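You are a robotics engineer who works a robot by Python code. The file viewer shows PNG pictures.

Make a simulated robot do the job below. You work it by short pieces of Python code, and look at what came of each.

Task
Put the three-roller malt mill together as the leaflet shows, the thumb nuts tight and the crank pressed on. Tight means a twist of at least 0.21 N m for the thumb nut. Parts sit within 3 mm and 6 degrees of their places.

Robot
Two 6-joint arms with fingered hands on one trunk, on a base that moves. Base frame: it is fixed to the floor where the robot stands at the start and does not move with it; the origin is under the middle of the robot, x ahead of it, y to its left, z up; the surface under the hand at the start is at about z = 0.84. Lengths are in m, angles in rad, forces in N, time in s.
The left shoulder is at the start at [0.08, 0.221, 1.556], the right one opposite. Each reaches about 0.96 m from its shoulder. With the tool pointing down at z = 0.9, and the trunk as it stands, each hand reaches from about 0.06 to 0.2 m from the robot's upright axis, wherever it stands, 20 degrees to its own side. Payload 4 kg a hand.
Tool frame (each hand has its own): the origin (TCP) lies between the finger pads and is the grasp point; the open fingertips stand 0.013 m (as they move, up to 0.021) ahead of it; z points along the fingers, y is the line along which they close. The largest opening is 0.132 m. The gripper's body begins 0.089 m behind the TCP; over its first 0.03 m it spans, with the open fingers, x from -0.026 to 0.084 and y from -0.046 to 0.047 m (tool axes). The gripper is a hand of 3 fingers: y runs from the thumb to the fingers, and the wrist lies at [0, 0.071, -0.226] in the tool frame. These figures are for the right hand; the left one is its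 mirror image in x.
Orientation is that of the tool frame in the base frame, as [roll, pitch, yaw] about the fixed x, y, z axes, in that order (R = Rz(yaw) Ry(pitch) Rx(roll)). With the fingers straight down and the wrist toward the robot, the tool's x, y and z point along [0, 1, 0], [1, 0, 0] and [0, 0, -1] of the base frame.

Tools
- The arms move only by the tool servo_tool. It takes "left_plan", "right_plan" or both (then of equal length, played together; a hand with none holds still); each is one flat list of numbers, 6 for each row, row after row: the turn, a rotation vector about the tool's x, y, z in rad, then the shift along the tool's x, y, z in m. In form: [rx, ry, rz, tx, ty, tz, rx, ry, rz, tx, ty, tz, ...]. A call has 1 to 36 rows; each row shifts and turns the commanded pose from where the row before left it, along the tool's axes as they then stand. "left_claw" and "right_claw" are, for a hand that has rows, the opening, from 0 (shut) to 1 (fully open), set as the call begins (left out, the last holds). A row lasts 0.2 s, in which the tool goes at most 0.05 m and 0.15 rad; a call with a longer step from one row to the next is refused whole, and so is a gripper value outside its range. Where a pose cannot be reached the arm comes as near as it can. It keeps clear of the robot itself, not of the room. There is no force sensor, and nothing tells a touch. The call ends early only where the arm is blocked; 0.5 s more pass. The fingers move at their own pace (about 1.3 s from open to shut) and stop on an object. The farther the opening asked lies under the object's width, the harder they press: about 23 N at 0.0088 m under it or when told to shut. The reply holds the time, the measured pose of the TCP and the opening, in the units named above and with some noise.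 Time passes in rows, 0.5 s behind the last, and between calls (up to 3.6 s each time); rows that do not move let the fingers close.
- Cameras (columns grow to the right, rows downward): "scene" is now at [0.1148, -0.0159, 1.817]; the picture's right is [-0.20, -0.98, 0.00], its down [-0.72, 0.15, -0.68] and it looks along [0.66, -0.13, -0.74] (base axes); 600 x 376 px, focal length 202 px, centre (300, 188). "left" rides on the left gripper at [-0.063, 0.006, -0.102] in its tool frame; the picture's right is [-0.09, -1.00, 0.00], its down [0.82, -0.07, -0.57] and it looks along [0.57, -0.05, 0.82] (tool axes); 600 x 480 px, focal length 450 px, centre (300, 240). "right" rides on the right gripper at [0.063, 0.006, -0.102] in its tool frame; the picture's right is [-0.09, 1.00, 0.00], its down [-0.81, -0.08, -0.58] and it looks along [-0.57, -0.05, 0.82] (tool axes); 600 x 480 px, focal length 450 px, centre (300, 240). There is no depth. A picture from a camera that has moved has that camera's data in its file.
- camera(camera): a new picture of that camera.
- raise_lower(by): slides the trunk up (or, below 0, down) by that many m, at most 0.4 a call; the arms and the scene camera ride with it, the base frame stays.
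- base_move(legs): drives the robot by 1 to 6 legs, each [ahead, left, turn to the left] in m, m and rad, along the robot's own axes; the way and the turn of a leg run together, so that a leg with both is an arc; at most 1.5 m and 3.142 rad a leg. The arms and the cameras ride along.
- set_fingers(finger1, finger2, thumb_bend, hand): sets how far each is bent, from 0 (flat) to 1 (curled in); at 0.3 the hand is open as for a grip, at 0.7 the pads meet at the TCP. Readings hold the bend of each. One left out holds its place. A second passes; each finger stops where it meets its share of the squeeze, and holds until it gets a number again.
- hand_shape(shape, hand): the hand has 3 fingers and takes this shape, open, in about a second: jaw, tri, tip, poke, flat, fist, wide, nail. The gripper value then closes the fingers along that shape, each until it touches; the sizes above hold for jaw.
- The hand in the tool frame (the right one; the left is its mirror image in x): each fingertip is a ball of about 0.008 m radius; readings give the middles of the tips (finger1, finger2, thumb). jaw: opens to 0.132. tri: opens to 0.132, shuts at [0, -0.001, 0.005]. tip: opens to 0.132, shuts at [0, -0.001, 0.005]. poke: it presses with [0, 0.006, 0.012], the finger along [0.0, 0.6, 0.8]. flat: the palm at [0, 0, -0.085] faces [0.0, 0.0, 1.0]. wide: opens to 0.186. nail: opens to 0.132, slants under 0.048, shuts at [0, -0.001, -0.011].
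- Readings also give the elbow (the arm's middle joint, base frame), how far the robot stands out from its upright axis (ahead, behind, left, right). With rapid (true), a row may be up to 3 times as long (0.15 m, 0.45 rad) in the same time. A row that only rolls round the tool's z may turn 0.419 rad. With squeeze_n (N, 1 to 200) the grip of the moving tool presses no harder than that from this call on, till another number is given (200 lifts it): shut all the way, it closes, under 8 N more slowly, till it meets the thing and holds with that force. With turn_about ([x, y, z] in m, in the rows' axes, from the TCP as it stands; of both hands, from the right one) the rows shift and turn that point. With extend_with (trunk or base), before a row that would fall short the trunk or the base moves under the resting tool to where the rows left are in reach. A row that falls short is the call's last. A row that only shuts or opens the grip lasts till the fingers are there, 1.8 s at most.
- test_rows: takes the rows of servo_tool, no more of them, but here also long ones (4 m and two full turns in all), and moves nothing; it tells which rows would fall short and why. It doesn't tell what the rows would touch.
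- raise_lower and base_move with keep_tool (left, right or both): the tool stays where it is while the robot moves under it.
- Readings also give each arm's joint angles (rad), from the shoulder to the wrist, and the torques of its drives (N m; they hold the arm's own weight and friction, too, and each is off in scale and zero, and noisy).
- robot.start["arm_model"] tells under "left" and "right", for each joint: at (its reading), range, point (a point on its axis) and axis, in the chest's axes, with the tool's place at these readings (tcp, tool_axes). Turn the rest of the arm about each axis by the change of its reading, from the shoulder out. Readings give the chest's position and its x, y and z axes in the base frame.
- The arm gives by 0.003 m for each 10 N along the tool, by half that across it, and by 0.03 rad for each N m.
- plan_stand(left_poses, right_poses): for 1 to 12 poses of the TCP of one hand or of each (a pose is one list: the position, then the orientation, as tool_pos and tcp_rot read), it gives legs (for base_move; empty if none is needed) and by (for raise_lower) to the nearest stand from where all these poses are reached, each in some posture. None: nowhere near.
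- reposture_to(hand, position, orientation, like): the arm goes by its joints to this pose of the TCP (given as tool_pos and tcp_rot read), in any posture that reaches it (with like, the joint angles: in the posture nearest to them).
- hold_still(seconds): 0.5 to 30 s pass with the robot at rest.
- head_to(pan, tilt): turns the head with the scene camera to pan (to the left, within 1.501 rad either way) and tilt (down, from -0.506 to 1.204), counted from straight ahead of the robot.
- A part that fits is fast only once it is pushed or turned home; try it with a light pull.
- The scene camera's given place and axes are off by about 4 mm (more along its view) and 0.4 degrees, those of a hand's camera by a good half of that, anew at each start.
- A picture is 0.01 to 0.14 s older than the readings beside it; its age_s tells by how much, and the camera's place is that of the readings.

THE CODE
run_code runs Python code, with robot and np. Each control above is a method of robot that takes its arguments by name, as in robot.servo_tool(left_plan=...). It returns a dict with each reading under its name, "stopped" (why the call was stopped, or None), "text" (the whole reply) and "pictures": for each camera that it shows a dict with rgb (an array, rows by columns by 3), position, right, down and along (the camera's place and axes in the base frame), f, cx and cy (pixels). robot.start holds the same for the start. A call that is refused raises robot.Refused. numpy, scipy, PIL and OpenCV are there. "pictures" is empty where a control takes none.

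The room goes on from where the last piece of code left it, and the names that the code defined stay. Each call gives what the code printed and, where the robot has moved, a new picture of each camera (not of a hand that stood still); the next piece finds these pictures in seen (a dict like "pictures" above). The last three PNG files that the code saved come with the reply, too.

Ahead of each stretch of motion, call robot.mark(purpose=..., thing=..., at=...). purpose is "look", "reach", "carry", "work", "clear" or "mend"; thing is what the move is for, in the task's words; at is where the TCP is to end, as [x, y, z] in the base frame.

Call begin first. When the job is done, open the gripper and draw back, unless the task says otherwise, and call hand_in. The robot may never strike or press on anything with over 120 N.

Request:
begin()

```text
The code runs in /workdir/runs/start0.
time_s: 0.0
left_tool_pos: [0.5678, 0.3999, 0.9418]
left_tcp_rot: [-3.142, -0.001, 1.57]
left_grip_width: 0.1316
left_shape: jaw
left_bend: [0.3, 0.3, 0.3]
left_fingertips: [[-0.0118, 0.0742, 0.0049], [0.0125, 0.0738, 0.0048], [-0.0001, -0.0753, 0.0033]]
left_joint angles: [0.311, 0.649, 0.0, 0.71, -0.22, -2.021, -0.339]
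left_joint torques: [-0.24, 18.01, -0.93, 6.45, -0.12, -0.44, 0.33]
left_elbow: [0.328, 0.2978, 1.2824]
right_tool_pos: [0.5686, -0.3992, 0.9429]
right_tcp_rot: [-3.138, 0.0, 1.571]
right_grip_width: 0.132
right_shape: jaw
right_bend: [0.3, 0.3, 0.3]
right_fingertips: [[0.0122, 0.0736, 0.0048], [-0.0117, 0.074, 0.0049], [0.0004, -0.0748, 0.0033]]
right_joint angles: [0.311, 0.649, 0.0, 0.709, -0.218, -2.021, -0.337]
right_joint torques: [-1.9, 15.46, -1.76, 6.34, -0.03, -0.69, 0.23]
right_elbow: [0.3238, -0.2957, 1.2805]
trunk travel left (down, up): [-0.808, 0.032]
robot x, y, heading: [-0.0003, 0.001, -0.004]
stands out: [0.702, 0.29, 0.448, 0.448]
chest position: [0.0049, -0.0008, 1.5563]
chest axes: [[1.0, 0.0, -0.0034], [0.0, 1.0, 0.0], [0.0034, 0.0, 1.0]]
head pan, tilt: [-0.199, 0.826]
at 0 s; pictures: scene, right, left
```

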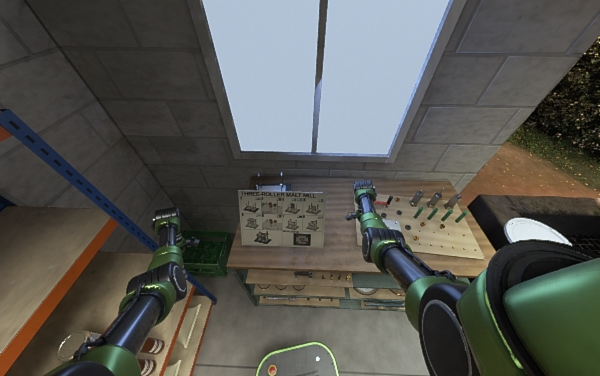

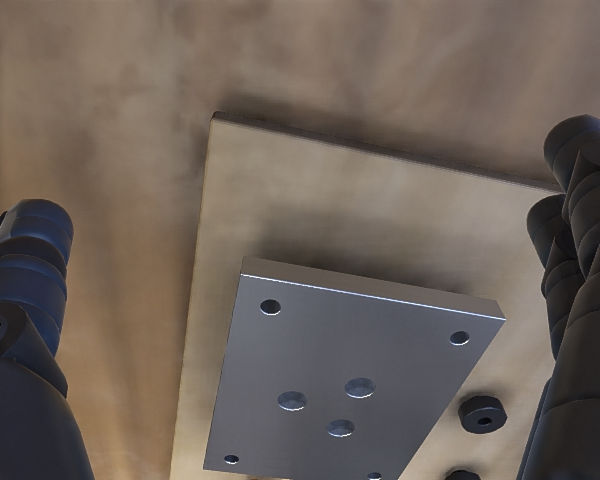

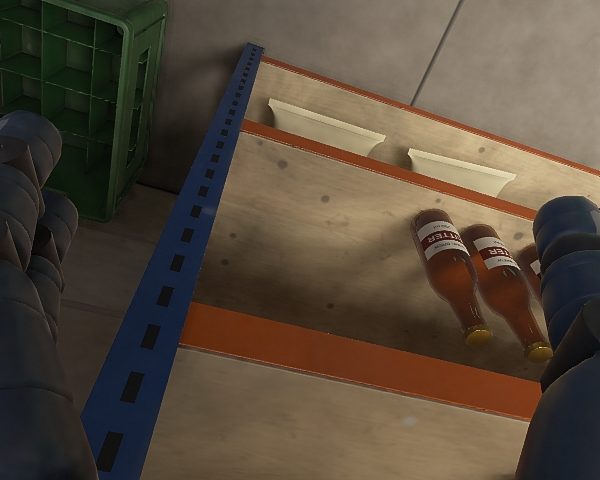

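```python
from PIL import Image
import numpy as np, json
s=robot.start
print(s.keys())
print(s['arm_model'])
for k,p in s['pictures'].items():
    print(k,{kk:(v if kk!='rgb' else v.shape) for kk,v in p.items()})
im=Image.fromarray(s['pictures']['scene']['rgb'])
im.crop((225,165,345,265)).resize((1200,1000),Image.LANCZOS).save('a.png')
im.crop((340,165,500,275)).resize((1280,880),Image.LANCZOS).save('b.png')
```

```text
dict_keys(['stopped', 'text', 'time_s', 'left_tool_pos', 'left_tcp_rot', 'left_grip_width', 'left_shape', 'left_bend', 'left_fingertips', 'left_joint angles', 'left_joint torques', 'left_elbow', 'right_tool_pos', 'right_tcp_rot', 'right_grip_width', 'right_shape', 'right_bend', 'right_fingertips', 'right_joint angles', 'right_joint torques', 'right_elbow', 'trunk travel left (down, up)', 'robot x, y, heading', 'stands out', 'chest position', 'chest axes', 'head pan, tilt', 'pictures', 'arm_model'])
{'left': {'at': [0.3098, 0.64856, 0.0, 0.71035, -0.21991, -2.02057, -0.3379], 'range': [[-1.8675, 1.8675], [-1.15192, 2.16421], [0.0, 0.0], [0.03491, 2.56563], [-2.86234, 2.86234], [-2.00713, 2.00713], [-3.00197, 3.00197]], 'point': [[0.0744, 0.2208, 0.104], [0.0747, 0.2208, 0.0004], [0.1398, 0.2416, -0.089], [0.3202, 0.2991, -0.2747], [0.4147, 0.3293, -0.3345], [0.6314, 0.3986, -0.3827], [0.5867, 0.3987, -0.4366]], 'axis': [[-0.0034, 0.0, 1.0], [0.3049, -0.9524, 0.001], [0.0, 0.0, 0.0], [0.3049, -0.9524, 0.001], [-0.9318, -0.298, 0.2072], [0.2545, -0.9434, -0.2125], [0.6382, -0.0012, 0.7698]], 'slides': [False, False, False, False, False, False, False], 'tcp': [0.562, 0.3989, -0.6087], 'tool_axes': [[0.0007, 1.0, 0.0009], [1.0, -0.0007, 0.0059], [0.0059, 0.0009, -1.0]]}, 'right': {'at': [0.30997, 0.64961, 0.0, 0.7086, -0.21904, -2.02074, -0.33755], 'range': [[-1.8675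, 1.8675], [-1.15192, 2.16421], [0.0, 0.0], [0.03491, 2.56563], [-2.86234, 2.86234], [-2.00713, 2.00713], [-3.00197, 3.00197]], 'point': [[0.0744, -0.2208, 0.104], [0.0747, -0.2208, 0.0004], [0.1398, -0.2416, -0.089], [0.3205, -0.2993, -0.2744], [0.4149, -0.3295, -0.3343], [0.6316, -0.3988, -0.3826], [0.5869, -0.3988, -0.4364]], 'axis': [[0.0034, 0.0, -1.0], [-0.3051, -0.9523, -0.001], [0.0, 0.0, 0.0], [-0.3051, -0.9523, -0.001], [0.9316, -0.2983, -0.2077], [-0.2549, -0.9435, 0.2115], [-0.6385, 0.0, -0.7697]], 'slides': [False, False, False, False, False, False, False], 'tcp': [0.5622, -0.3988, -0.6086], 'tool_axes': [[0.0, 1.0, -0.0001], [1.0, 0.0, 0.0056], [0.0056, -0.0001, -1.0]]}}
scene {'position': array([ 0.1148, -0.0159,  1.817 ]), 'right': array([-1.985e-01, -9.801e-01,  7.000e-04]), 'down': array([-0.7227,  0.1459, -0.6756]), 'along': array([ 0.662 , -0.1346, -0.7373]), 'f': 202.2, 'cx': 300.0, 'cy': 188.0, 'age_s': 0.034, 'rgb': (376, 600, 3)}
right {'position': array([ 0.5761, -0.3347,  1.0449]), 'right': array([ 0.9956, -0.0936, -0.0013]), 'down': array([-0.0758, -0.8141,  0.5756]), 'along': array([-0.055 , -0.5731, -0.8177]), 'f': 450.4, 'cx': 300.0, 'cy': 240.0, 'age_s': 0.028, 'rgb': (480, 600, 3)}
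left {'position': array([0.5743, 0.3364, 1.0455]), 'right': array([-9.958e-01, -9.240e-02,  7.000e-04]), 'down': array([-0.0751,  0.8138,  0.5763]), 'along': array([-0.0539,  0.5737, -0.8172]), 'f': 450.4, 'cx': 300.0, 'cy': 240.0, 'age_s': 0.032, 'rgb': (480, 600, 3)}
at 0 s; pictures: a.png, b.png
```

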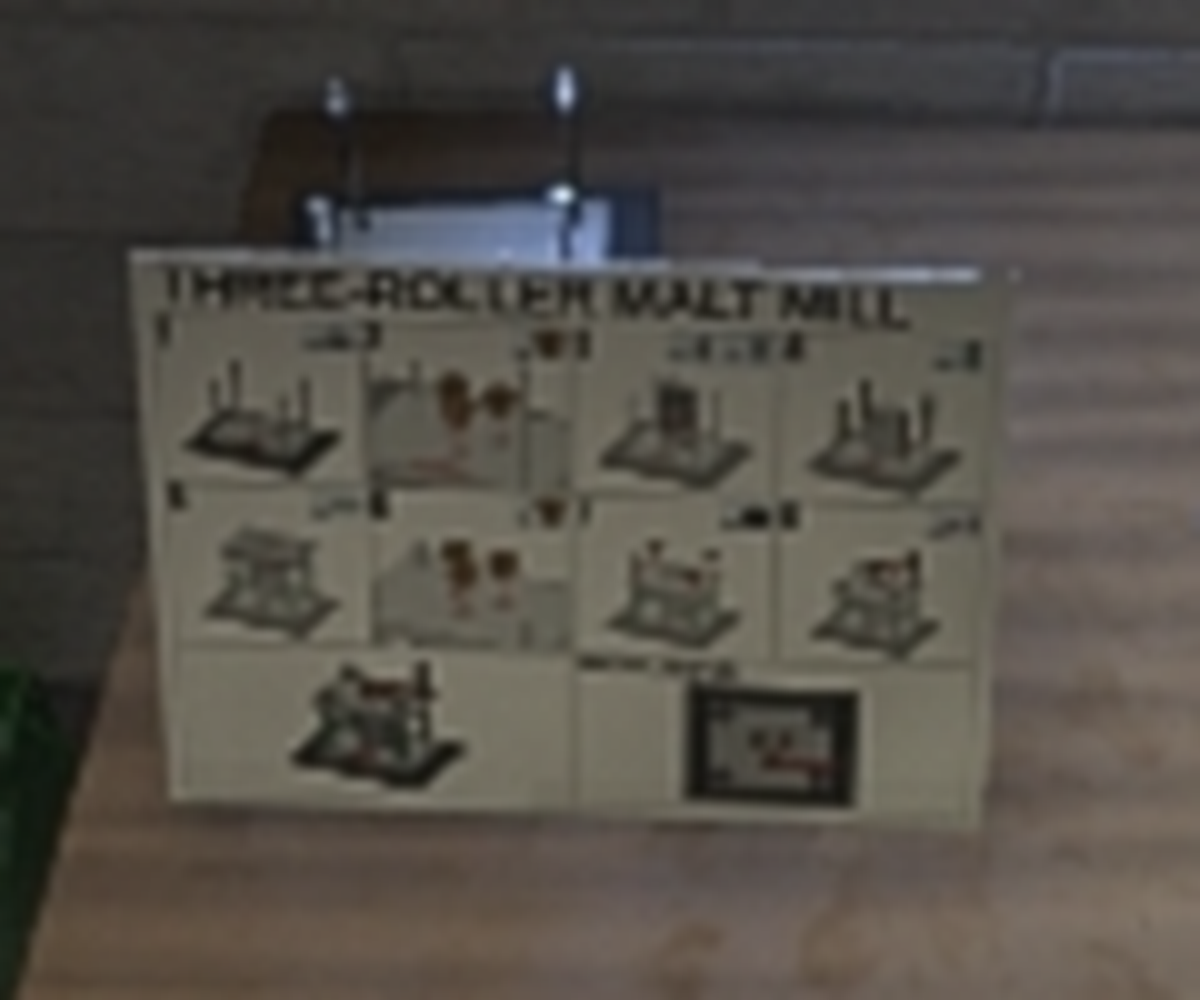

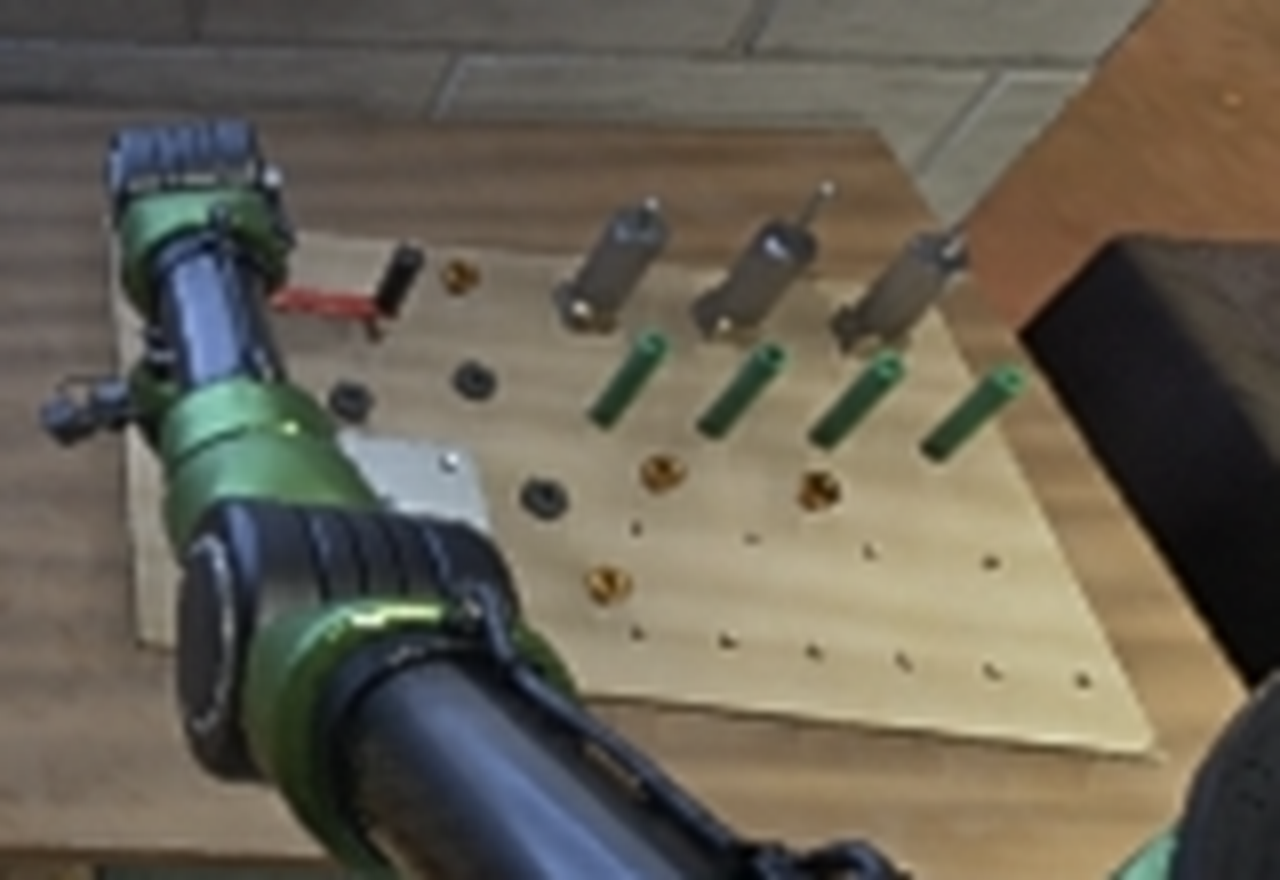

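```python
from scipy.spatial.transform import Rotation as Rot
import cv2
def ray(p,u,v):
    d=np.array(p['along'])+np.array(p['right'])*(u-p['cx'])/p['f']+np.array(p['down'])*(v-p['cy'])/p['f']
    return np.array(p['position']),d/np.linalg.norm(d)
def onz(p,u,v,z):
    o,d=ray(p,u,v); return o+d*(z-o[2])/d[2]
def proj(p,X):
    X=np.asarray(X,float)-np.array(p['position'])
    z=X@np.array(p['along'])
    return np.stack([p['cx']+p['f']*(X@np.array(p['right']))/z,p['cy']+p['f']*(X@np.array(p['down']))/z],-1)
np.set_printoptions(precision=4,suppress=True,linewidth=150)
S0=s['pictures']['scene']; R0=s['pictures']['right']
for n,(u,v) in dict(leafBL=(242,245),leafBR=(323,247.5),benchFL=(227,266),benchBL=(252,176),benchBR=(450,181),boardFR=(485,259.5),boardFL=(357,245.5),boardBR=(455,199),
    roller1=(413,204),roller3=(447,207),sp1=(415,217.5),sp4=(457,222),nut=(408,227),bush=(416,238),crank=(380,203),baseBR=(291,184),baseBL=(254,184)).items():
    print(n,onz(S0,u,v,0.83))
for n,(u,v) in dict(b=(212,120),p1=(241,274),p2=(506,319),p3=(203,469)).items():
    print(n,onz(R0,u,v,0.84))
ims=[robot.camera(camera='scene')['pictures']['scene']['rgb'].astype(float) for i in range(8)]
m=np.mean(ims,0)
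im=Image.fromarray(np.clip((m/255)**0.7*300,0,255).astype(np.uint8))
im.crop((225,165,345,265)).resize((1200,1000),Image.BICUBIC).save('a.png')
im.resize((1500,940),Image.BICUBIC).save('b.png')
```

```text
leafBL [0.6628 0.1837 0.83  ]
leafBR [ 0.5648 -0.2301  0.83  ]
benchFL [0.5646 0.2565 0.83  ]
benchBL [1.1791 0.1106 0.83  ]
benchBR [ 0.8616 -1.215   0.83  ]
boardFR [ 0.3423 -1.0071  0.83  ]
boardFL [ 0.5402 -0.4083  0.83  ]
boardBR [ 0.7152 -1.1362  0.83  ]
roller1 [ 0.7316 -0.8536  0.83  ]
roller3 [ 0.6695 -1.0438  0.83  ]
sp1 [ 0.6389 -0.8083  0.83  ]
sp4 [ 0.5632 -1.0269  0.83  ]
nut [ 0.5889 -0.7329  0.83  ]
bush [ 0.5181 -0.7374  0.83  ]
crank [ 0.7792 -0.6573  0.83  ]
baseBR [ 1.0489 -0.1439  0.83  ]
baseBL [1.0982 0.1006 0.83  ]
b [ 0.5277 -0.406   0.84  ]
p1 [ 0.5255 -0.4994  0.84  ]
p2 [ 0.6867 -0.5514  0.84  ]
p3 [ 0.4559 -0.7122  0.84  ]
at 0 s; pictures: a.png, b.png
```

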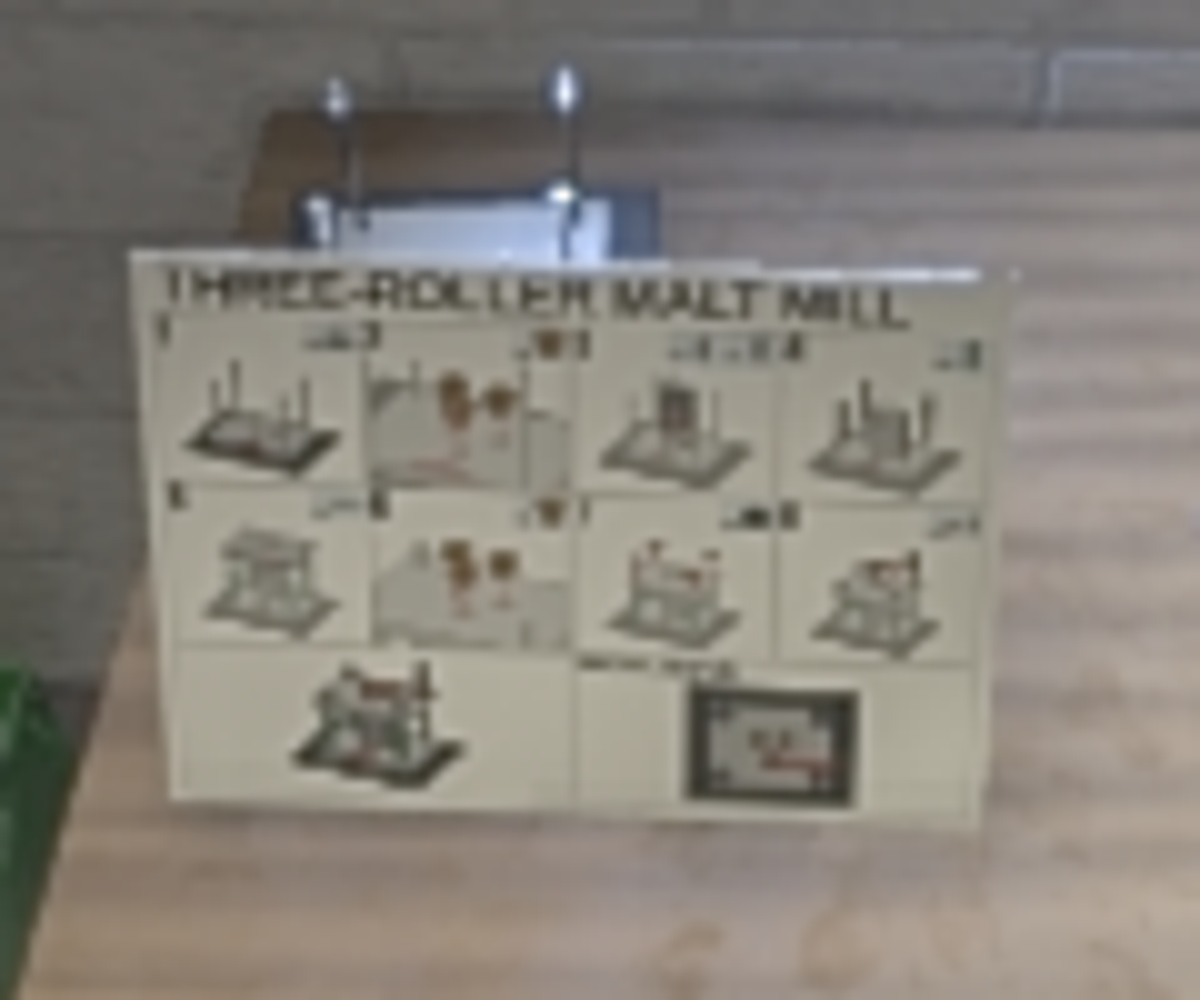

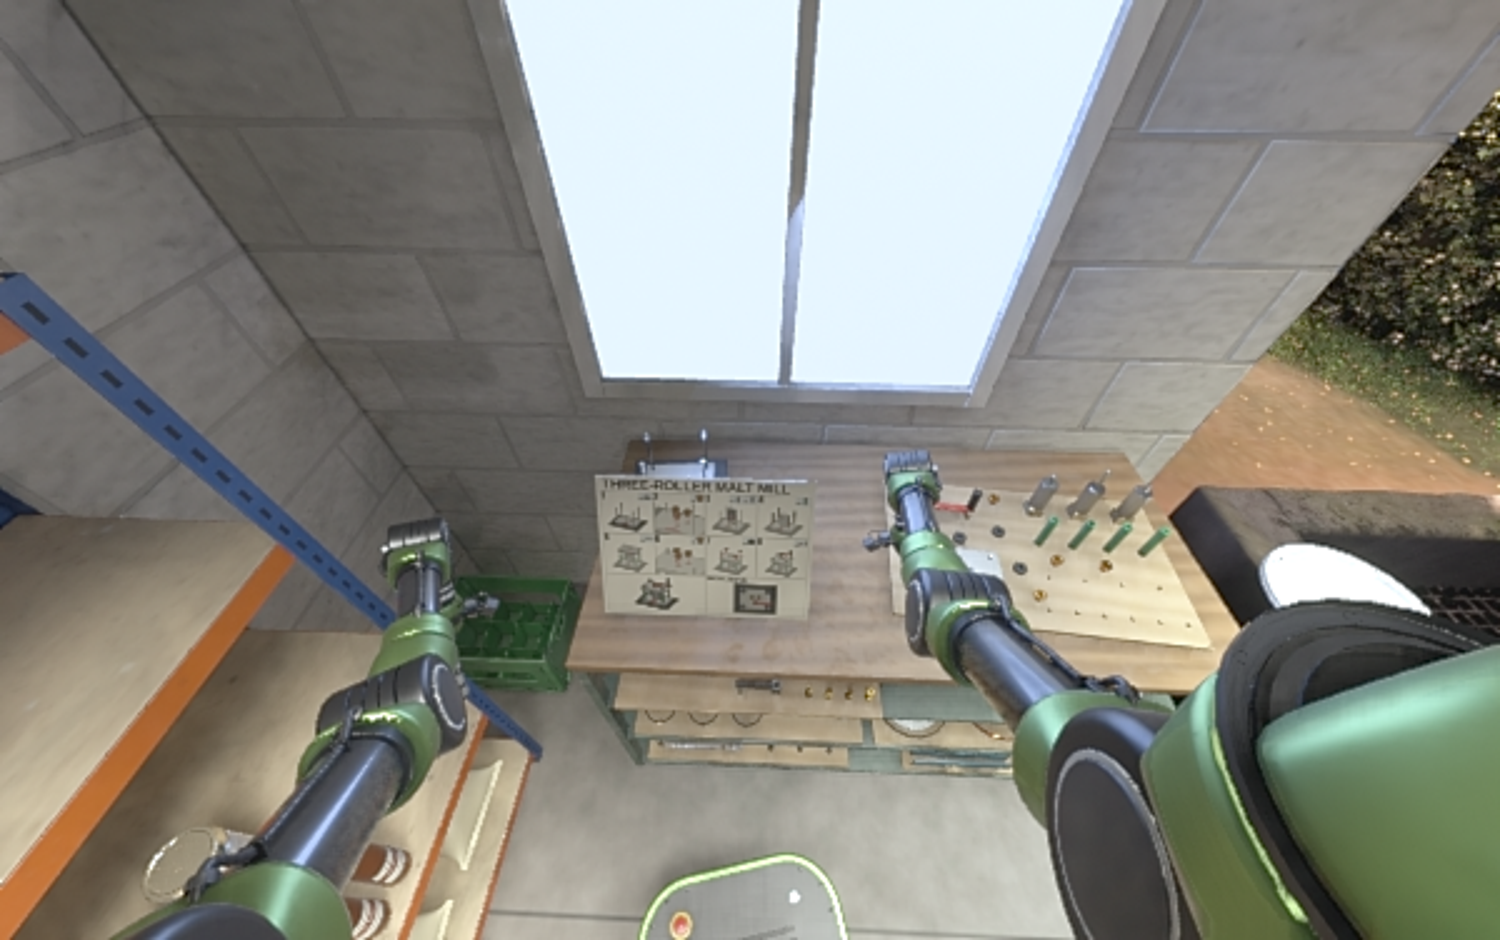

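```python
lib = r'''
import numpy as np, cv2
from PIL import Image, ImageDraw
from scipy.spatial.transform import Rotation as Rot, Slerp
from scipy.optimize import least_squares
AM=robot.start['arm_model']
ACT=[0,1,3,4,5,6]
def rv(v): return Rot.from_rotvec(v).as_matrix()
def eul(e): return Rot.from_euler('xyz',e).as_matrix()
def toeul(R): return Rot.from_matrix(R).as_euler('xyz')
def Rz(a): return rv([0,0,a])
def _rod(a,t):
    K=np.array([[0,-a[2],a[1]],[a[2],0,-a[0]],[-a[1],a[0],0]])
    return np.eye(3)+np.sin(t)*K+(1-np.cos(t))*K@K
def fk(h,q,full=False):
    m=AM[h]; R=np.eye(3); t=np.zeros(3); pts=[]; axs=[]
    for i in ACT:
        a=np.array(m['axis'][i]); a=a/np.linalg.norm(a); p=np.array(m['point'][i])
        pts.append(R@p+t); axs.append(R@a)
        Ri=_rod(a,q[i]-m['at'][i]); t=R@(p-Ri@p)+t; R=R@Ri
    T=np.array(m['tool_axes']).T
    P=R@np.array(m['tcp'])+t
    if full: return P,R@T,np.array(pts),np.array(axs)
    return P,R@T
def ik(h,P,R,q0,it=60,lim=True):
    q=np.array(q0,float); rg=np.array(AM[h]['range'])
    for k in range(it):
        p,r,pts,axs=fk(h,q,True)
        e=np.r_[P-p,0.3*Rot.from_matrix(R@r.T).as_rotvec()]
        if np.linalg.norm(e)<1e-4: break
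        J=np.vstack([np.cross(axs,p-pts).T,0.3*axs.T])
        dq=J.T@np.linalg.solve(J@J.T+1e-4*np.eye(6),e)
        mx=np.abs(dq).max()
        if mx>0.3: dq*=0.3/mx
        q[ACT]+=dq
        if lim: q=np.clip(q,rg[:,0],rg[:,1])
    return q,np.linalg.norm(e)
def Rdown(yaw,tilt=0.0):
    # yaw: rotation about vertical from start orientation
    return Rz(yaw)@np.array([[0,1,0],[1,0,0],[0,0,-1.]]).T
'''
exec(lib)
for h in ['left','right']:
    p,r=fk(h,s[h+'_joint angles']); print(p+s['chest position'],s[h+'_tool_pos'])
# leaflet
def leaf(x):
    o=x[:3]; yaw,tilt,w,hh=x[3:]
    l=np.array([-np.sin(yaw),np.cos(yaw),0]); n=np.array([np.cos(yaw),np.sin(yaw),0])
    up=n*np.sin(tilt)+np.array([0,0,np.cos(tilt)])
    return np.array([o+l*w/2,o-l*w/2,o+l*w/2+up*hh,o-l*w/2+up*hh])
uv=np.array([(242,245),(322.8,247.7),(238,190.2),(326.7,192.6)])
for z in (0.82,0.84):
    r=least_squares(lambda x:np.r_[(proj(S0,leaf(x))-uv).ravel(),1000*(x[2]-z)],[0.6,0,0.83,-0.23,0.3,0.4,0.28]); print(r.x,r.cost); print(leaf(r.x))
for z in (0.2,0.3,0.35): print(z,onz(S0,312,342,z),onz(S0,270,353,z),onz(S0,336,362,z))
print('floor leg',onz(S0,257,304,0),onz(S0,400,310,0))
print('rods',[onz(S0,u,v,1.0) for u,v in [(258.5,174.5),(281.5,174),(256.8,185.7),(281,184.5)]])
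```

```text
[0.5667 0.3986 0.9478] [0.5678, 0.3999, 0.9418]
[ 0.5667 -0.3998  0.9475] [0.5686, -0.3992, 0.9429]
[ 0.6183 -0.0235  0.82   -0.2373  0.5261  0.4295  0.3062] 0.07906811705746226
[[ 0.6688  0.1853  0.82  ]
 [ 0.5678 -0.2322  0.82  ]
 [ 0.8182  0.1491  1.0848]
 [ 0.7173 -0.2683  1.0848]]
[ 0.6082 -0.0233  0.84   -0.2373  0.5261  0.4208  0.3001] 0.07906811705746343
[[ 0.6577  0.1812  0.84  ]
 [ 0.5587 -0.2278  0.84  ]
 [ 0.8041  0.1458  1.0995]
 [ 0.7052 -0.2633  1.0995]]
0.2 [ 0.2437 -0.1214  0.2   ] [0.2424 0.1471 0.2   ] [ 0.1206 -0.241   0.2   ]
0.3 [ 0.2357 -0.1148  0.3   ] [0.2345 0.137  0.3   ] [ 0.1203 -0.2271  0.3   ]
0.35 [ 0.2318 -0.1116  0.35  ] [0.2306 0.1319 0.35  ] [ 0.1201 -0.2201  0.35  ]
floor leg [0.5825 0.2385 0.    ] [ 0.3176 -0.8593  0.    ]
rods [array([1.001 , 0.0511, 1.    ]), array([ 0.9787, -0.081 ,  1.    ]), array([0.9126, 0.066 , 1.    ]), array([ 0.8952, -0.0666,  1.    ])]
at 0 s; pictures: none, as the robot has not moved
```

```python
lib2=r'''
TH=-0.237
U=np.array([np.cos(TH),np.sin(TH),0]); V=np.array([-np.sin(TH),np.cos(TH),0]); Z=np.array([0,0,1.])
def B(u,v,z): return U*u+V*v+Z*z
def toB(p): p=np.asarray(p); return np.stack([p@U,p@V,p@Z],-1)
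def pose(r,h): return np.array(r[h+'_tool_pos']),eul(r[h+'_tcp_rot'])
def chest(r): return np.array(r['chest position']),np.array(r['chest axes']).T
def interp(P0,R0,P1,R1,n):
    w=Rot.from_matrix(R0.T@R1).as_rotvec()
    return [(P0+(P1-P0)*k/n,R0@rv(w*k/n)) for k in range(1,n+1)]
def nsteps(P0,R0,P1,R1,ds=0.045,da=0.14):
    return max(1,int(np.ceil(max(np.linalg.norm(P1-P0)/ds,Rot.from_matrix(R0.T@R1).magnitude()/da)-1e-9)))
def path(P0,R0,wps,ds=0.045,da=0.14):
    out=[]
    for w in wps:
        P1,R1=np.array(w[0],float),w[1]
        n=nsteps(P0,R0,P1,R1,w[2] if len(w)>2 else ds,da)
        out+=interp(P0,R0,P1,R1,n); P0,R0=P1,R1
    return out
def rows(P0,R0,pl):
    o=[]
    for P,R in pl:
        o+=list(Rot.from_matrix(R0.T@R).as_rotvec())+list(R0.T@(P-P0)); P0,R0=P,R
    return [float(x) for x in o]
def simpath(h,pl,q,C,Rc,verbose=True):
    out=[]
    for P,R in pl:
        q,e=ik(h,Rc.T@(P-C)+np.array([0,0,0.005]),Rc.T@R,q)
        p,r,pts,ax=fk(h,q,True)
        out.append((q.copy(),e,Rc@pts[2]+C,Rc@pts[4]+C))
        if verbose: print(np.round(toB(P),3),np.round(q,2),round(e,4),'el',np.round(toB(out[-1][2]),2),'wr',np.round(toB(out[-1][3]),2))
    return out
def axes(x=None,y=None,z=None):
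    z=np.array(z,float); z/=np.linalg.norm(z)
    if x is not None:
        x=np.array(x,float); x-=z*(x@z); x/=np.linalg.norm(x); y=np.cross(z,x)
    else:
        y=np.array(y,float); y-=z*(y@z); y/=np.linalg.norm(y); x=np.cross(y,z)
    return np.stack([x,y,z],1)
'''
exec(lib2)
C,Rc=chest(s)
PL,RL=pose(s,'left')
cen=np.array([0.681,-0.041,0.97])
def lookpose(el,az,d):
    look=Rz(az)@(U*np.cos(el)-Z*np.sin(el))
    hor=Rz(az)@U
    zt=hor*np.cos(el-0.607)-Z*np.sin(el-0.607)
    R=axes(x=-Z,z=zt)
    cam=cen-look*d
    return cam-R@np.array([-0.063,0.006,-0.102]),R
P1,R1=lookpose(0.8,-0.15,0.40)
print(P1,R1)
pl=path(PL,RL,[(P1,R1)])
o=simpath('left',pl,s['left_joint angles'],C,Rc)
print(robot.test_rows(left_plan=rows(PL,RL,pl))['text'])
```

```text
[0.5022 0.0254 1.1755] [[-0.1776  0.3774  0.9089]
 [ 0.0724  0.926  -0.3704]
 [-0.9814  0.     -0.1918]]
[0.46  0.493 0.96 ] [ 0.32  0.55  0.    0.95 -0.08 -2.01 -0.3 ] 0.0509 el [0.22 0.35 1.26] wr [0.51 0.53 1.2 ]
[0.462 0.464 0.978] [ 0.32  0.46  0.    1.15  0.07 -2.01 -0.22] 0.0842 el [0.2  0.34 1.24] wr [0.49 0.52 1.22]
[0.464 0.434 0.996] [ 0.33  0.39  0.    1.32  0.24 -2.01 -0.1 ] 0.103 el [0.17 0.33 1.22] wr [0.46 0.51 1.23]
[0.465 0.405 1.014] [ 0.34  0.31  0.    1.47  0.42 -2.01  0.02] 0.106 el [0.15 0.31 1.21] wr [0.44 0.5  1.24]
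[0.467 0.376 1.032] [ 0.33  0.24  0.    1.59  0.59 -2.01  0.15] 0.0934 el [0.13 0.3  1.2 ] wr [0.42 0.48 1.25]
[0.469 0.347 1.05 ] [ 0.32  0.16  0.    1.69  0.73 -2.01  0.26] 0.0673 el [0.11 0.28 1.19] wr [0.4  0.46 1.25]
[0.471 0.318 1.068] [ 0.3   0.08  0.    1.79  0.86 -2.01  0.35] 0.0307 el [0.08 0.27 1.19] wr [0.37 0.44 1.25]
[0.473 0.289 1.086] [ 0.27  0.    0.    1.88  0.96 -1.97  0.42] 0.0 el [0.06 0.25 1.18] wr [0.35 0.42 1.25]
[0.475 0.259 1.104] [ 0.23 -0.08  0.    1.96  1.04 -1.83  0.46] 0.0 el [0.03 0.24 1.18] wr [0.33 0.39 1.25]
[0.477 0.23  1.122] [ 0.17 -0.16  0.    2.03  1.1  -1.66  0.49] 0.0 el [0.   0.22 1.18] wr [0.31 0.36 1.24]
[0.478 0.201 1.14 ] [ 0.08 -0.24  0.    2.08  1.16 -1.46  0.5 ] 0.0 el [-0.02  0.22  1.18] wr [0.3  0.32 1.24]
[0.48  0.172 1.158] [-0.03 -0.31  0.    2.11  1.2  -1.23  0.5 ] 0.0001 el [-0.05  0.22  1.19] wr [0.28 0.29 1.23]
[0.482 0.143 1.176] [-0.18 -0.35  0.    2.13  1.24 -0.97  0.48] 0.0001 el [-0.07  0.23  1.19] wr [0.27 0.25 1.22]
left hand would fall short: row 1, 2, 3, 4, 5, 6, 7, 8, 9, 10, 11, 12, 13 (row 1: joint 5 at its end (1 is at the shoulder); short by 0.034 m and 0.122 rad; another posture of the arm reaches the last pose; with extend_with the robot looks for a place from which the rows are in reach)
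left fingertips at the last pose, as now bent (base frame): [[0.536, 0.09, 1.188], [0.531, 0.092, 1.165], [0.476, -0.047, 1.177]]
at 0 s; pictures: scene
```

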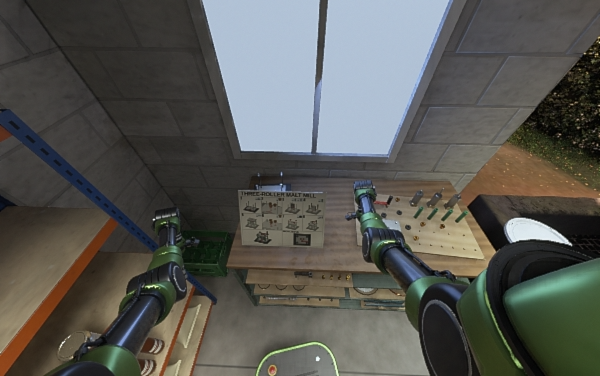

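```python
lib3=r'''
def jpath(h,P0,R0,q0,qs,C,Rc,P1=None,R1=None,ds=0.045,da=0.135):
    # poses along a joint interpolation through qs, blended so it starts at (P0,R0) and ends at (P1,R1)
    from scipy.interpolate import PchipInterpolator
    Q=np.array([q0]+list(qs),float)
    d=np.r_[0,np.cumsum(np.linalg.norm(np.diff(Q,axis=0),axis=1))]; d/=d[-1]
    f=PchipInterpolator(d,Q) if len(Q)>2 else (lambda t:Q[0]+(Q[1]-Q[0])*t)
    ts=np.linspace(0,1,300); F=[]
    for t in ts:
        p,r=fk(h,f(t)); F.append((Rc@p+C,Rc@r))
    e0=P0-F[0][0]; w0=Rot.from_matrix(R0@F[0][1].T).as_rotvec()
    e1=(P1-F[-1][0]) if P1 is not None else e0
    w1=Rot.from_matrix(R1@F[-1][1].T).as_rotvec() if R1 is not None else w0
    F=[(p+e0*(1-t)+e1*t, rv(w0*(1-t)+w1*t)@r) for (p,r),t in zip(F,ts)]
    c=np.r_[0,np.cumsum([max(np.linalg.norm(F[i+1][0]-F[i][0])/ds,Rot.from_matrix(F[i][1].T@F[i+1][1]).magnitude()/da) for i in range(len(F)-1)])]
    n=max(1,int(np.ceil(c[-1])))
    return [F[min(len(F)-1,int(np.searchsorted(c,c[-1]*k/n-1e-9)))] for k in range(1,n+1)]
'''
exec(lib3)
q1=o[-1][0]
q0=np.array(s['left_joint angles'])
pl=jpath('left',PL,RL,q0,[q1],C,Rc,P1,R1)
o2=simpath('left',pl,q0,C,Rc)
print(robot.test_rows(left_plan=rows(PL,RL,pl))['text'])
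# shelf upright
for z in (0.0,): print('foot',toB(onz(S0,215,302,0)))
o_,d_=ray(S0,10,118); print(toB(o_),toB(d_))
for z in (0.9,1.0,1.2): print(z,toB(onz(S0,113,222,z)))
```

```text
[0.484 0.494 0.927] [ 0.28  0.59  0.    0.79 -0.12 -1.94 -0.28] 0.0 el [0.24 0.35 1.27] wr [0.52 0.51 1.16]
[0.507 0.464 0.918] [ 0.24  0.52  0.    0.89 -0.02 -1.87 -0.22] 0.0001 el [0.22 0.33 1.25] wr [0.51 0.49 1.16]
[0.528 0.433 0.915] [ 0.21  0.45  0.    1.    0.09 -1.8  -0.17] 0.0001 el [0.2  0.32 1.23] wr [0.51 0.46 1.15]
[0.545 0.402 0.917] [ 0.17  0.38  0.    1.09  0.18 -1.73 -0.11] 0.0 el [0.19 0.3  1.22] wr [0.49 0.44 1.15]
[0.558 0.369 0.925] [ 0.14  0.31  0.    1.2   0.29 -1.66 -0.05] 0.0 el [0.16 0.29 1.21] wr [0.48 0.41 1.15]
[0.567 0.339 0.938] [ 0.11  0.24  0.    1.29  0.39 -1.59  0.  ] 0.0 el [0.14 0.27 1.2 ] wr [0.46 0.39 1.15]
[0.572 0.307 0.955] [ 0.07  0.17  0.    1.39  0.49 -1.51  0.06] 0.0 el [0.12 0.26 1.19] wr [0.45 0.37 1.15]
[0.572 0.278 0.976] [ 0.04  0.1   0.    1.49  0.59 -1.44  0.11] 0.0 el [0.1  0.25 1.19] wr [0.43 0.35 1.16]
[0.569 0.251 1.   ] [ 0.01  0.03  0.    1.59  0.68 -1.37  0.17] 0.0 el [0.07 0.24 1.18] wr [0.41 0.33 1.16]
[0.561 0.226 1.027] [-0.03 -0.04  0.    1.68  0.78 -1.3   0.22] 0.0 el [0.05 0.24 1.18] wr [0.39 0.31 1.17]
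[0.55  0.205 1.055] [-0.06 -0.1   0.    1.77  0.87 -1.24  0.28] 0.0 el [0.03 0.23 1.18] wr [0.36 0.29 1.18]
[0.536 0.185 1.085] [-0.09 -0.17  0.    1.87  0.97 -1.17  0.33] 0.0 el [0.   0.23 1.18] wr [0.34 0.28 1.19]
[0.519 0.168 1.116] [-0.12 -0.23  0.    1.96  1.06 -1.1   0.38] 0.0 el [-0.02  0.23  1.18] wr [0.32 0.27 1.2 ]
[0.502 0.154 1.145] [-0.15 -0.29  0.    2.04  1.15 -1.03  0.43] 0.0 el [-0.05  0.23  1.19] wr [0.3  0.26 1.21]
[0.482 0.143 1.176] [-0.18 -0.35  0.    2.13  1.24 -0.97  0.48] 0.0 el [-0.07  0.23  1.19] wr [0.27 0.25 1.22]
every row is in reach
left fingertips at the last pose, as now bent (base frame): [[0.536, 0.09, 1.189], [0.531, 0.092, 1.165], [0.476, -0.047, 1.177]]
foot [0.5119 0.7084 0.    ]
[0.1153 0.0115 1.817 ] [ 0.492   0.8233 -0.283 ]
0.9 [0.6719 1.0282 0.9   ]
1.0 [0.6112 0.9173 1.    ]
1.2 [0.4898 0.6956 1.2   ]
at 0 s; pictures: scene
```

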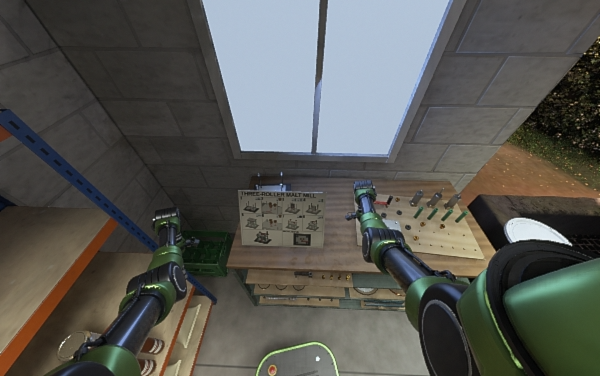

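```python
pl=jpath('left',PL,RL,q0,[[0.14,0.1,0,1.42,0.45,-1.65,0.0],q1],C,Rc,P1,R1)
o2=simpath('left',pl,q0,C,Rc)
t=robot.test_rows(left_plan=rows(PL,RL,pl))['text']; print(t)
umax=max(toB(p)[0] for p,_ in pl); print(umax)
if 'every row' in t and umax<0.52:
    robot.mark(purpose='look',thing='leaflet',at=[float(x) for x in P1])
    r=robot.servo_tool(left_plan=rows(PL,RL,pl))
    print(r['text'])
    CMD={'left':(P1,R1),'right':pose(s,'right')}
    ims=[robot.camera(camera='left')['pictures']['left'] for i in range(6)]
    LEAF=ims[0]
    m=np.mean([i['rgb'].astype(float) for i in ims],0)
    LEAFm=m
    Image.fromarray(m.astype(np.uint8)).resize((1500,1200),Image.BICUBIC).save('a.png')
```

```text
[0.467 0.486 0.917] [ 0.29  0.55  0.    0.83 -0.1  -1.96 -0.28] 0.0001 el [0.22 0.35 1.26] wr [0.51 0.51 1.15]
[0.477 0.446 0.901] [ 0.26  0.44  0.    0.97  0.03 -1.9  -0.22] 0.0 el [0.2  0.32 1.23] wr [0.49 0.48 1.14]
[0.486 0.41  0.895] [ 0.23  0.34  0.    1.1   0.14 -1.84 -0.16] 0.0001 el [0.17 0.3  1.21] wr [0.47 0.45 1.13]
[0.495 0.374 0.898] [ 0.2   0.24  0.    1.23  0.26 -1.77 -0.1 ] 0.0001 el [0.14 0.29 1.2 ] wr [0.45 0.43 1.13]
[0.503 0.34  0.91 ] [ 0.16  0.16  0.    1.34  0.37 -1.7  -0.04] 0.0 el [0.11 0.27 1.19] wr [0.43 0.4  1.13]
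[0.509 0.309 0.928] [ 0.13  0.08  0.    1.45  0.48 -1.63  0.02] 0.0 el [0.09 0.26 1.19] wr [0.41 0.38 1.13]
[0.514 0.279 0.951] [ 0.09  0.01  0.    1.55  0.59 -1.55  0.08] 0.0 el [0.07 0.25 1.18] wr [0.39 0.36 1.14]
[0.516 0.252 0.979] [ 0.06 -0.06  0.    1.65  0.69 -1.47  0.14] 0.0 el [0.04 0.24 1.18] wr [0.37 0.34 1.15]
[0.515 0.227 1.009] [ 0.02 -0.12  0.    1.74  0.79 -1.39  0.2 ] 0.0 el [0.02 0.23 1.18] wr [0.35 0.32 1.16]
[0.512 0.205 1.042] [-0.02 -0.17  0.    1.83  0.89 -1.31  0.26] 0.0 el [-0.    0.23  1.18] wr [0.34 0.3  1.17]
[0.507 0.185 1.076] [-0.06 -0.22  0.    1.91  0.98 -1.23  0.32] 0.0 el [-0.02  0.22  1.18] wr [0.32 0.28 1.18]
[0.5   0.169 1.11 ] [-0.1  -0.27  0.    1.99  1.07 -1.14  0.37] 0.0 el [-0.04  0.22  1.18] wr [0.3  0.27 1.2 ]
[0.492 0.154 1.144] [-0.14 -0.31  0.    2.06  1.16 -1.06  0.43] 0.0 el [-0.05  0.23  1.19] wr [0.29 0.26 1.21]
[0.482 0.143 1.176] [-0.18 -0.35  0.    2.13  1.24 -0.97  0.48] 0.0 el [-0.07  0.23  1.19] wr [0.27 0.25 1.22]
every row is in reach
left fingertips at the last pose, as now bent (base frame): [[0.536, 0.09, 1.188], [0.532, 0.092, 1.165], [0.477, -0.047, 1.177]]
0.5157587606058254
time_s: 4.2
left_tool_pos: [0.5004, 0.0235, 1.1757]
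left_tcp_rot: [-3.131, 1.373, 2.766]
left_grip_width: 0.1316
left_shape: jaw
left_bend: [0.3, 0.3, 0.3]
left_fingertips: [[-0.0118, 0.0742, 0.0049], [0.0125, 0.0738, 0.0048], [-0.0001, -0.0753, 0.0033]]
left_joint angles: [-0.192, -0.363, 0.0, 2.131, 1.243, -0.962, 0.478]
left_joint torques: [0.41, 0.57, -1.05, 8.02, 0.72, 0.35, 0.25]
left_elbow: [-0.0173, 0.2391, 1.1926]
right_tool_pos: [0.5678, -0.3994, 0.9429]
right_tcp_rot: [-3.138, 0.0, 1.571]
right_grip_width: 0.132
right_shape: jaw
right_bend: [0.3, 0.3, 0.3]
right_fingertips: [[0.0122, 0.0736, 0.0048], [-0.0117, 0.074, 0.0049], [0.0004, -0.0748, 0.0033]]
right_joint angles: [0.309, 0.656, 0.0, 0.695, -0.218, -2.016, -0.335]
right_joint torques: [-1.79, 15.84, -1.2, 6.3, 0.01, -0.73, 0.2]
right_elbow: [0.3259, -0.2982, 1.2834]
left joints allow a turn about the tool's z of: [4.538, -1.222]
trunk travel left (down, up): [-0.808, 0.032]
robot x, y, heading: [-0.0003, 0.001, -0.004]
stands out: [0.702, 0.29, 0.304, 0.449]
chest position: [0.0019, -0.0013, 1.5551]
chest axes: [[1.0, 0.0, -0.0022], [0.0, 1.0, 0.0006], [0.0022, -0.0006, 1.0]]
head pan, tilt: [-0.199, 0.826]
at 4 s; pictures: scene, left, a.png
```

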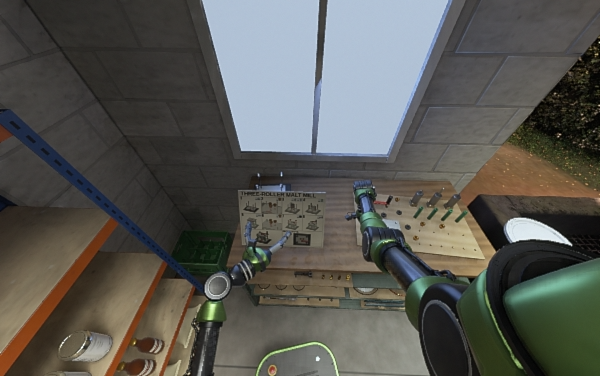

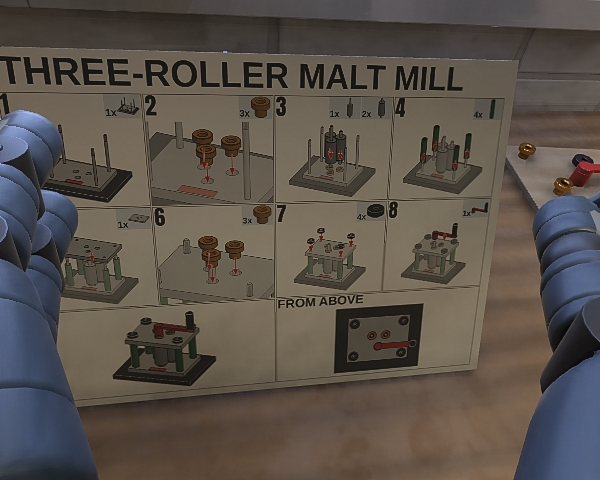

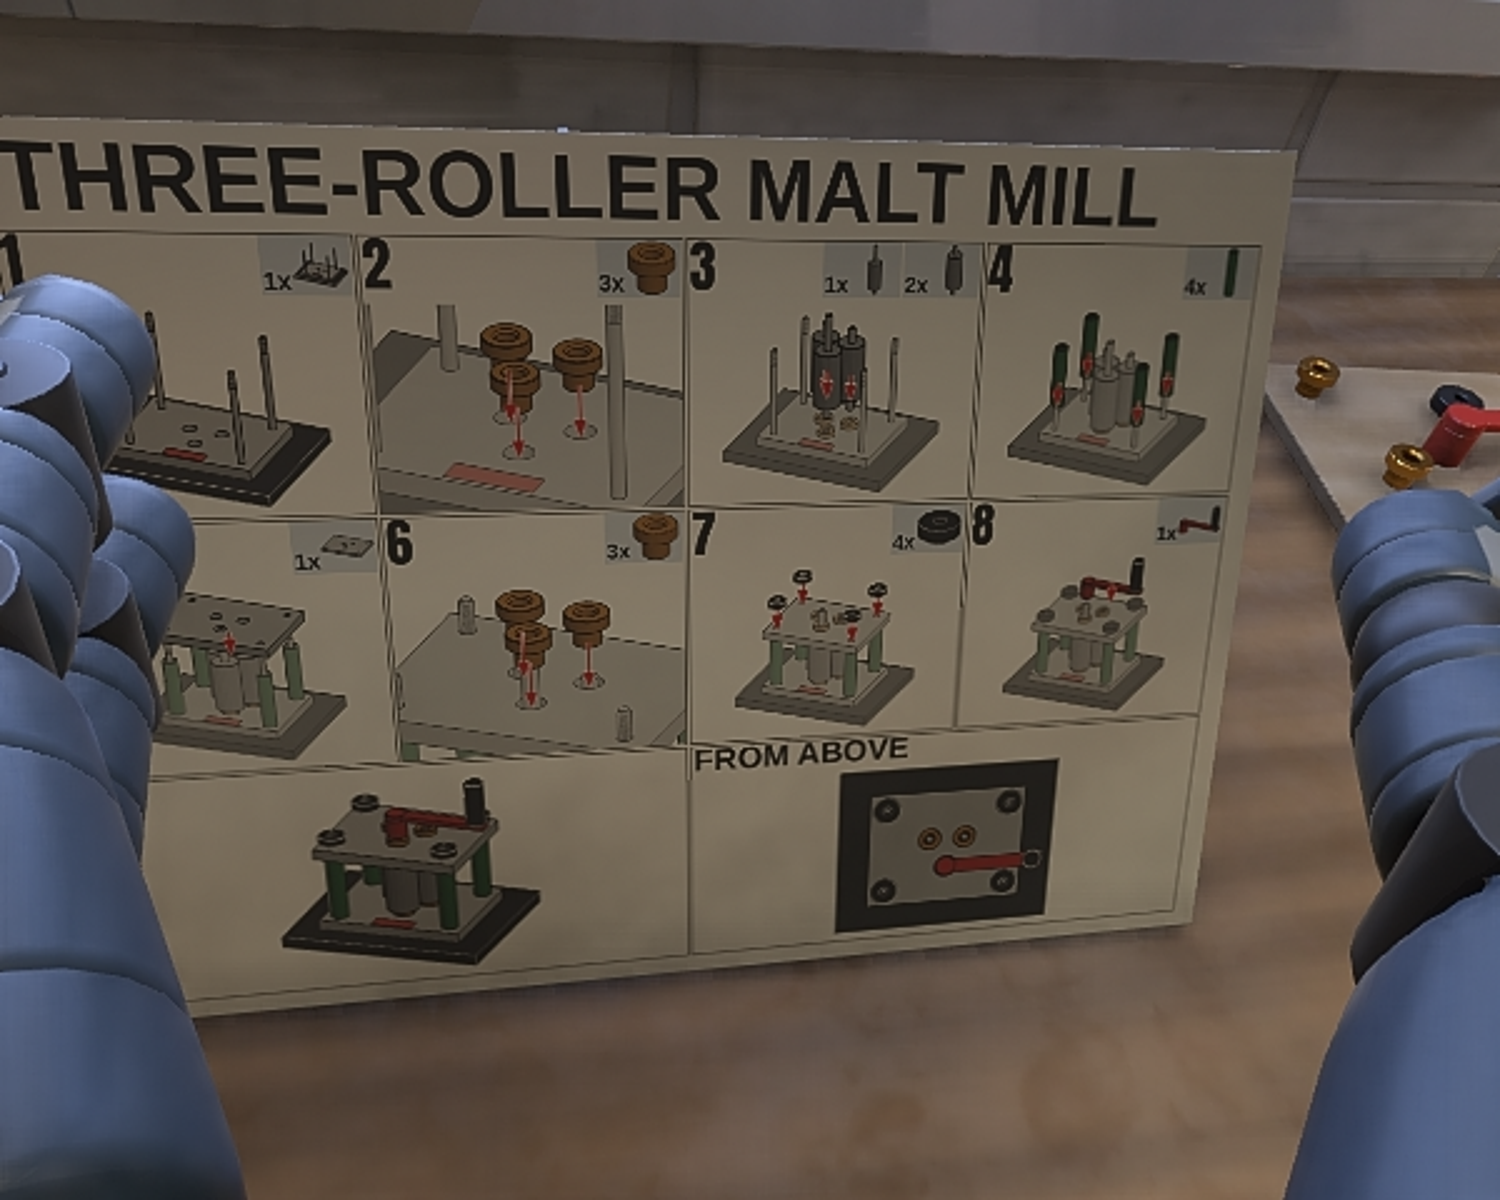

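```python
def enh(m,g=0.75,k=None):
    m=np.asarray(m,float); k=k or 255/np.percentile(m,99.5)
    return np.clip(255*np.clip(m*k/255,0,1)**g,0,255).astype(np.uint8)
def crop(m,box,sc,name,g=0.75):
    x0,y0,x1,y1=box
    Image.fromarray(enh(np.asarray(m)[y0:y1,x0:x1],g)).resize(((x1-x0)*sc,(y1-y0)*sc),Image.BICUBIC).save(name)
crop(LEAFm,(270,90,505,295),6,'a.png')
crop(LEAFm,(100,290,440,400),4,'b.png')
crop(LEAFm,(45,90,280,310),5,'c.png')
def res(x):
    L=leaf(x)
    return np.r_[(proj(S0,L)-uv).ravel(),0.5*(proj(LEAF,L[[1,3]])-np.array([(477.5,369.5),(519,60.5)])).ravel()]
r_=least_squares(res,[0.6,0,0.83,-0.23,0.5,0.4,0.28]); print(r_.x,r_.cost,toB(leaf(r_.x)))
```

```text
[ 0.6033 -0.022   0.8448 -0.2409  0.5417  0.4187  0.2997] 0.48404711884345664 [[ 0.5925  0.3296  0.8448]
 [ 0.5908 -0.089   0.8448]
 [ 0.747   0.329   1.1016]
 [ 0.7453 -0.0896  1.1016]]
at 4 s; pictures: a.png, b.png, c.png
```

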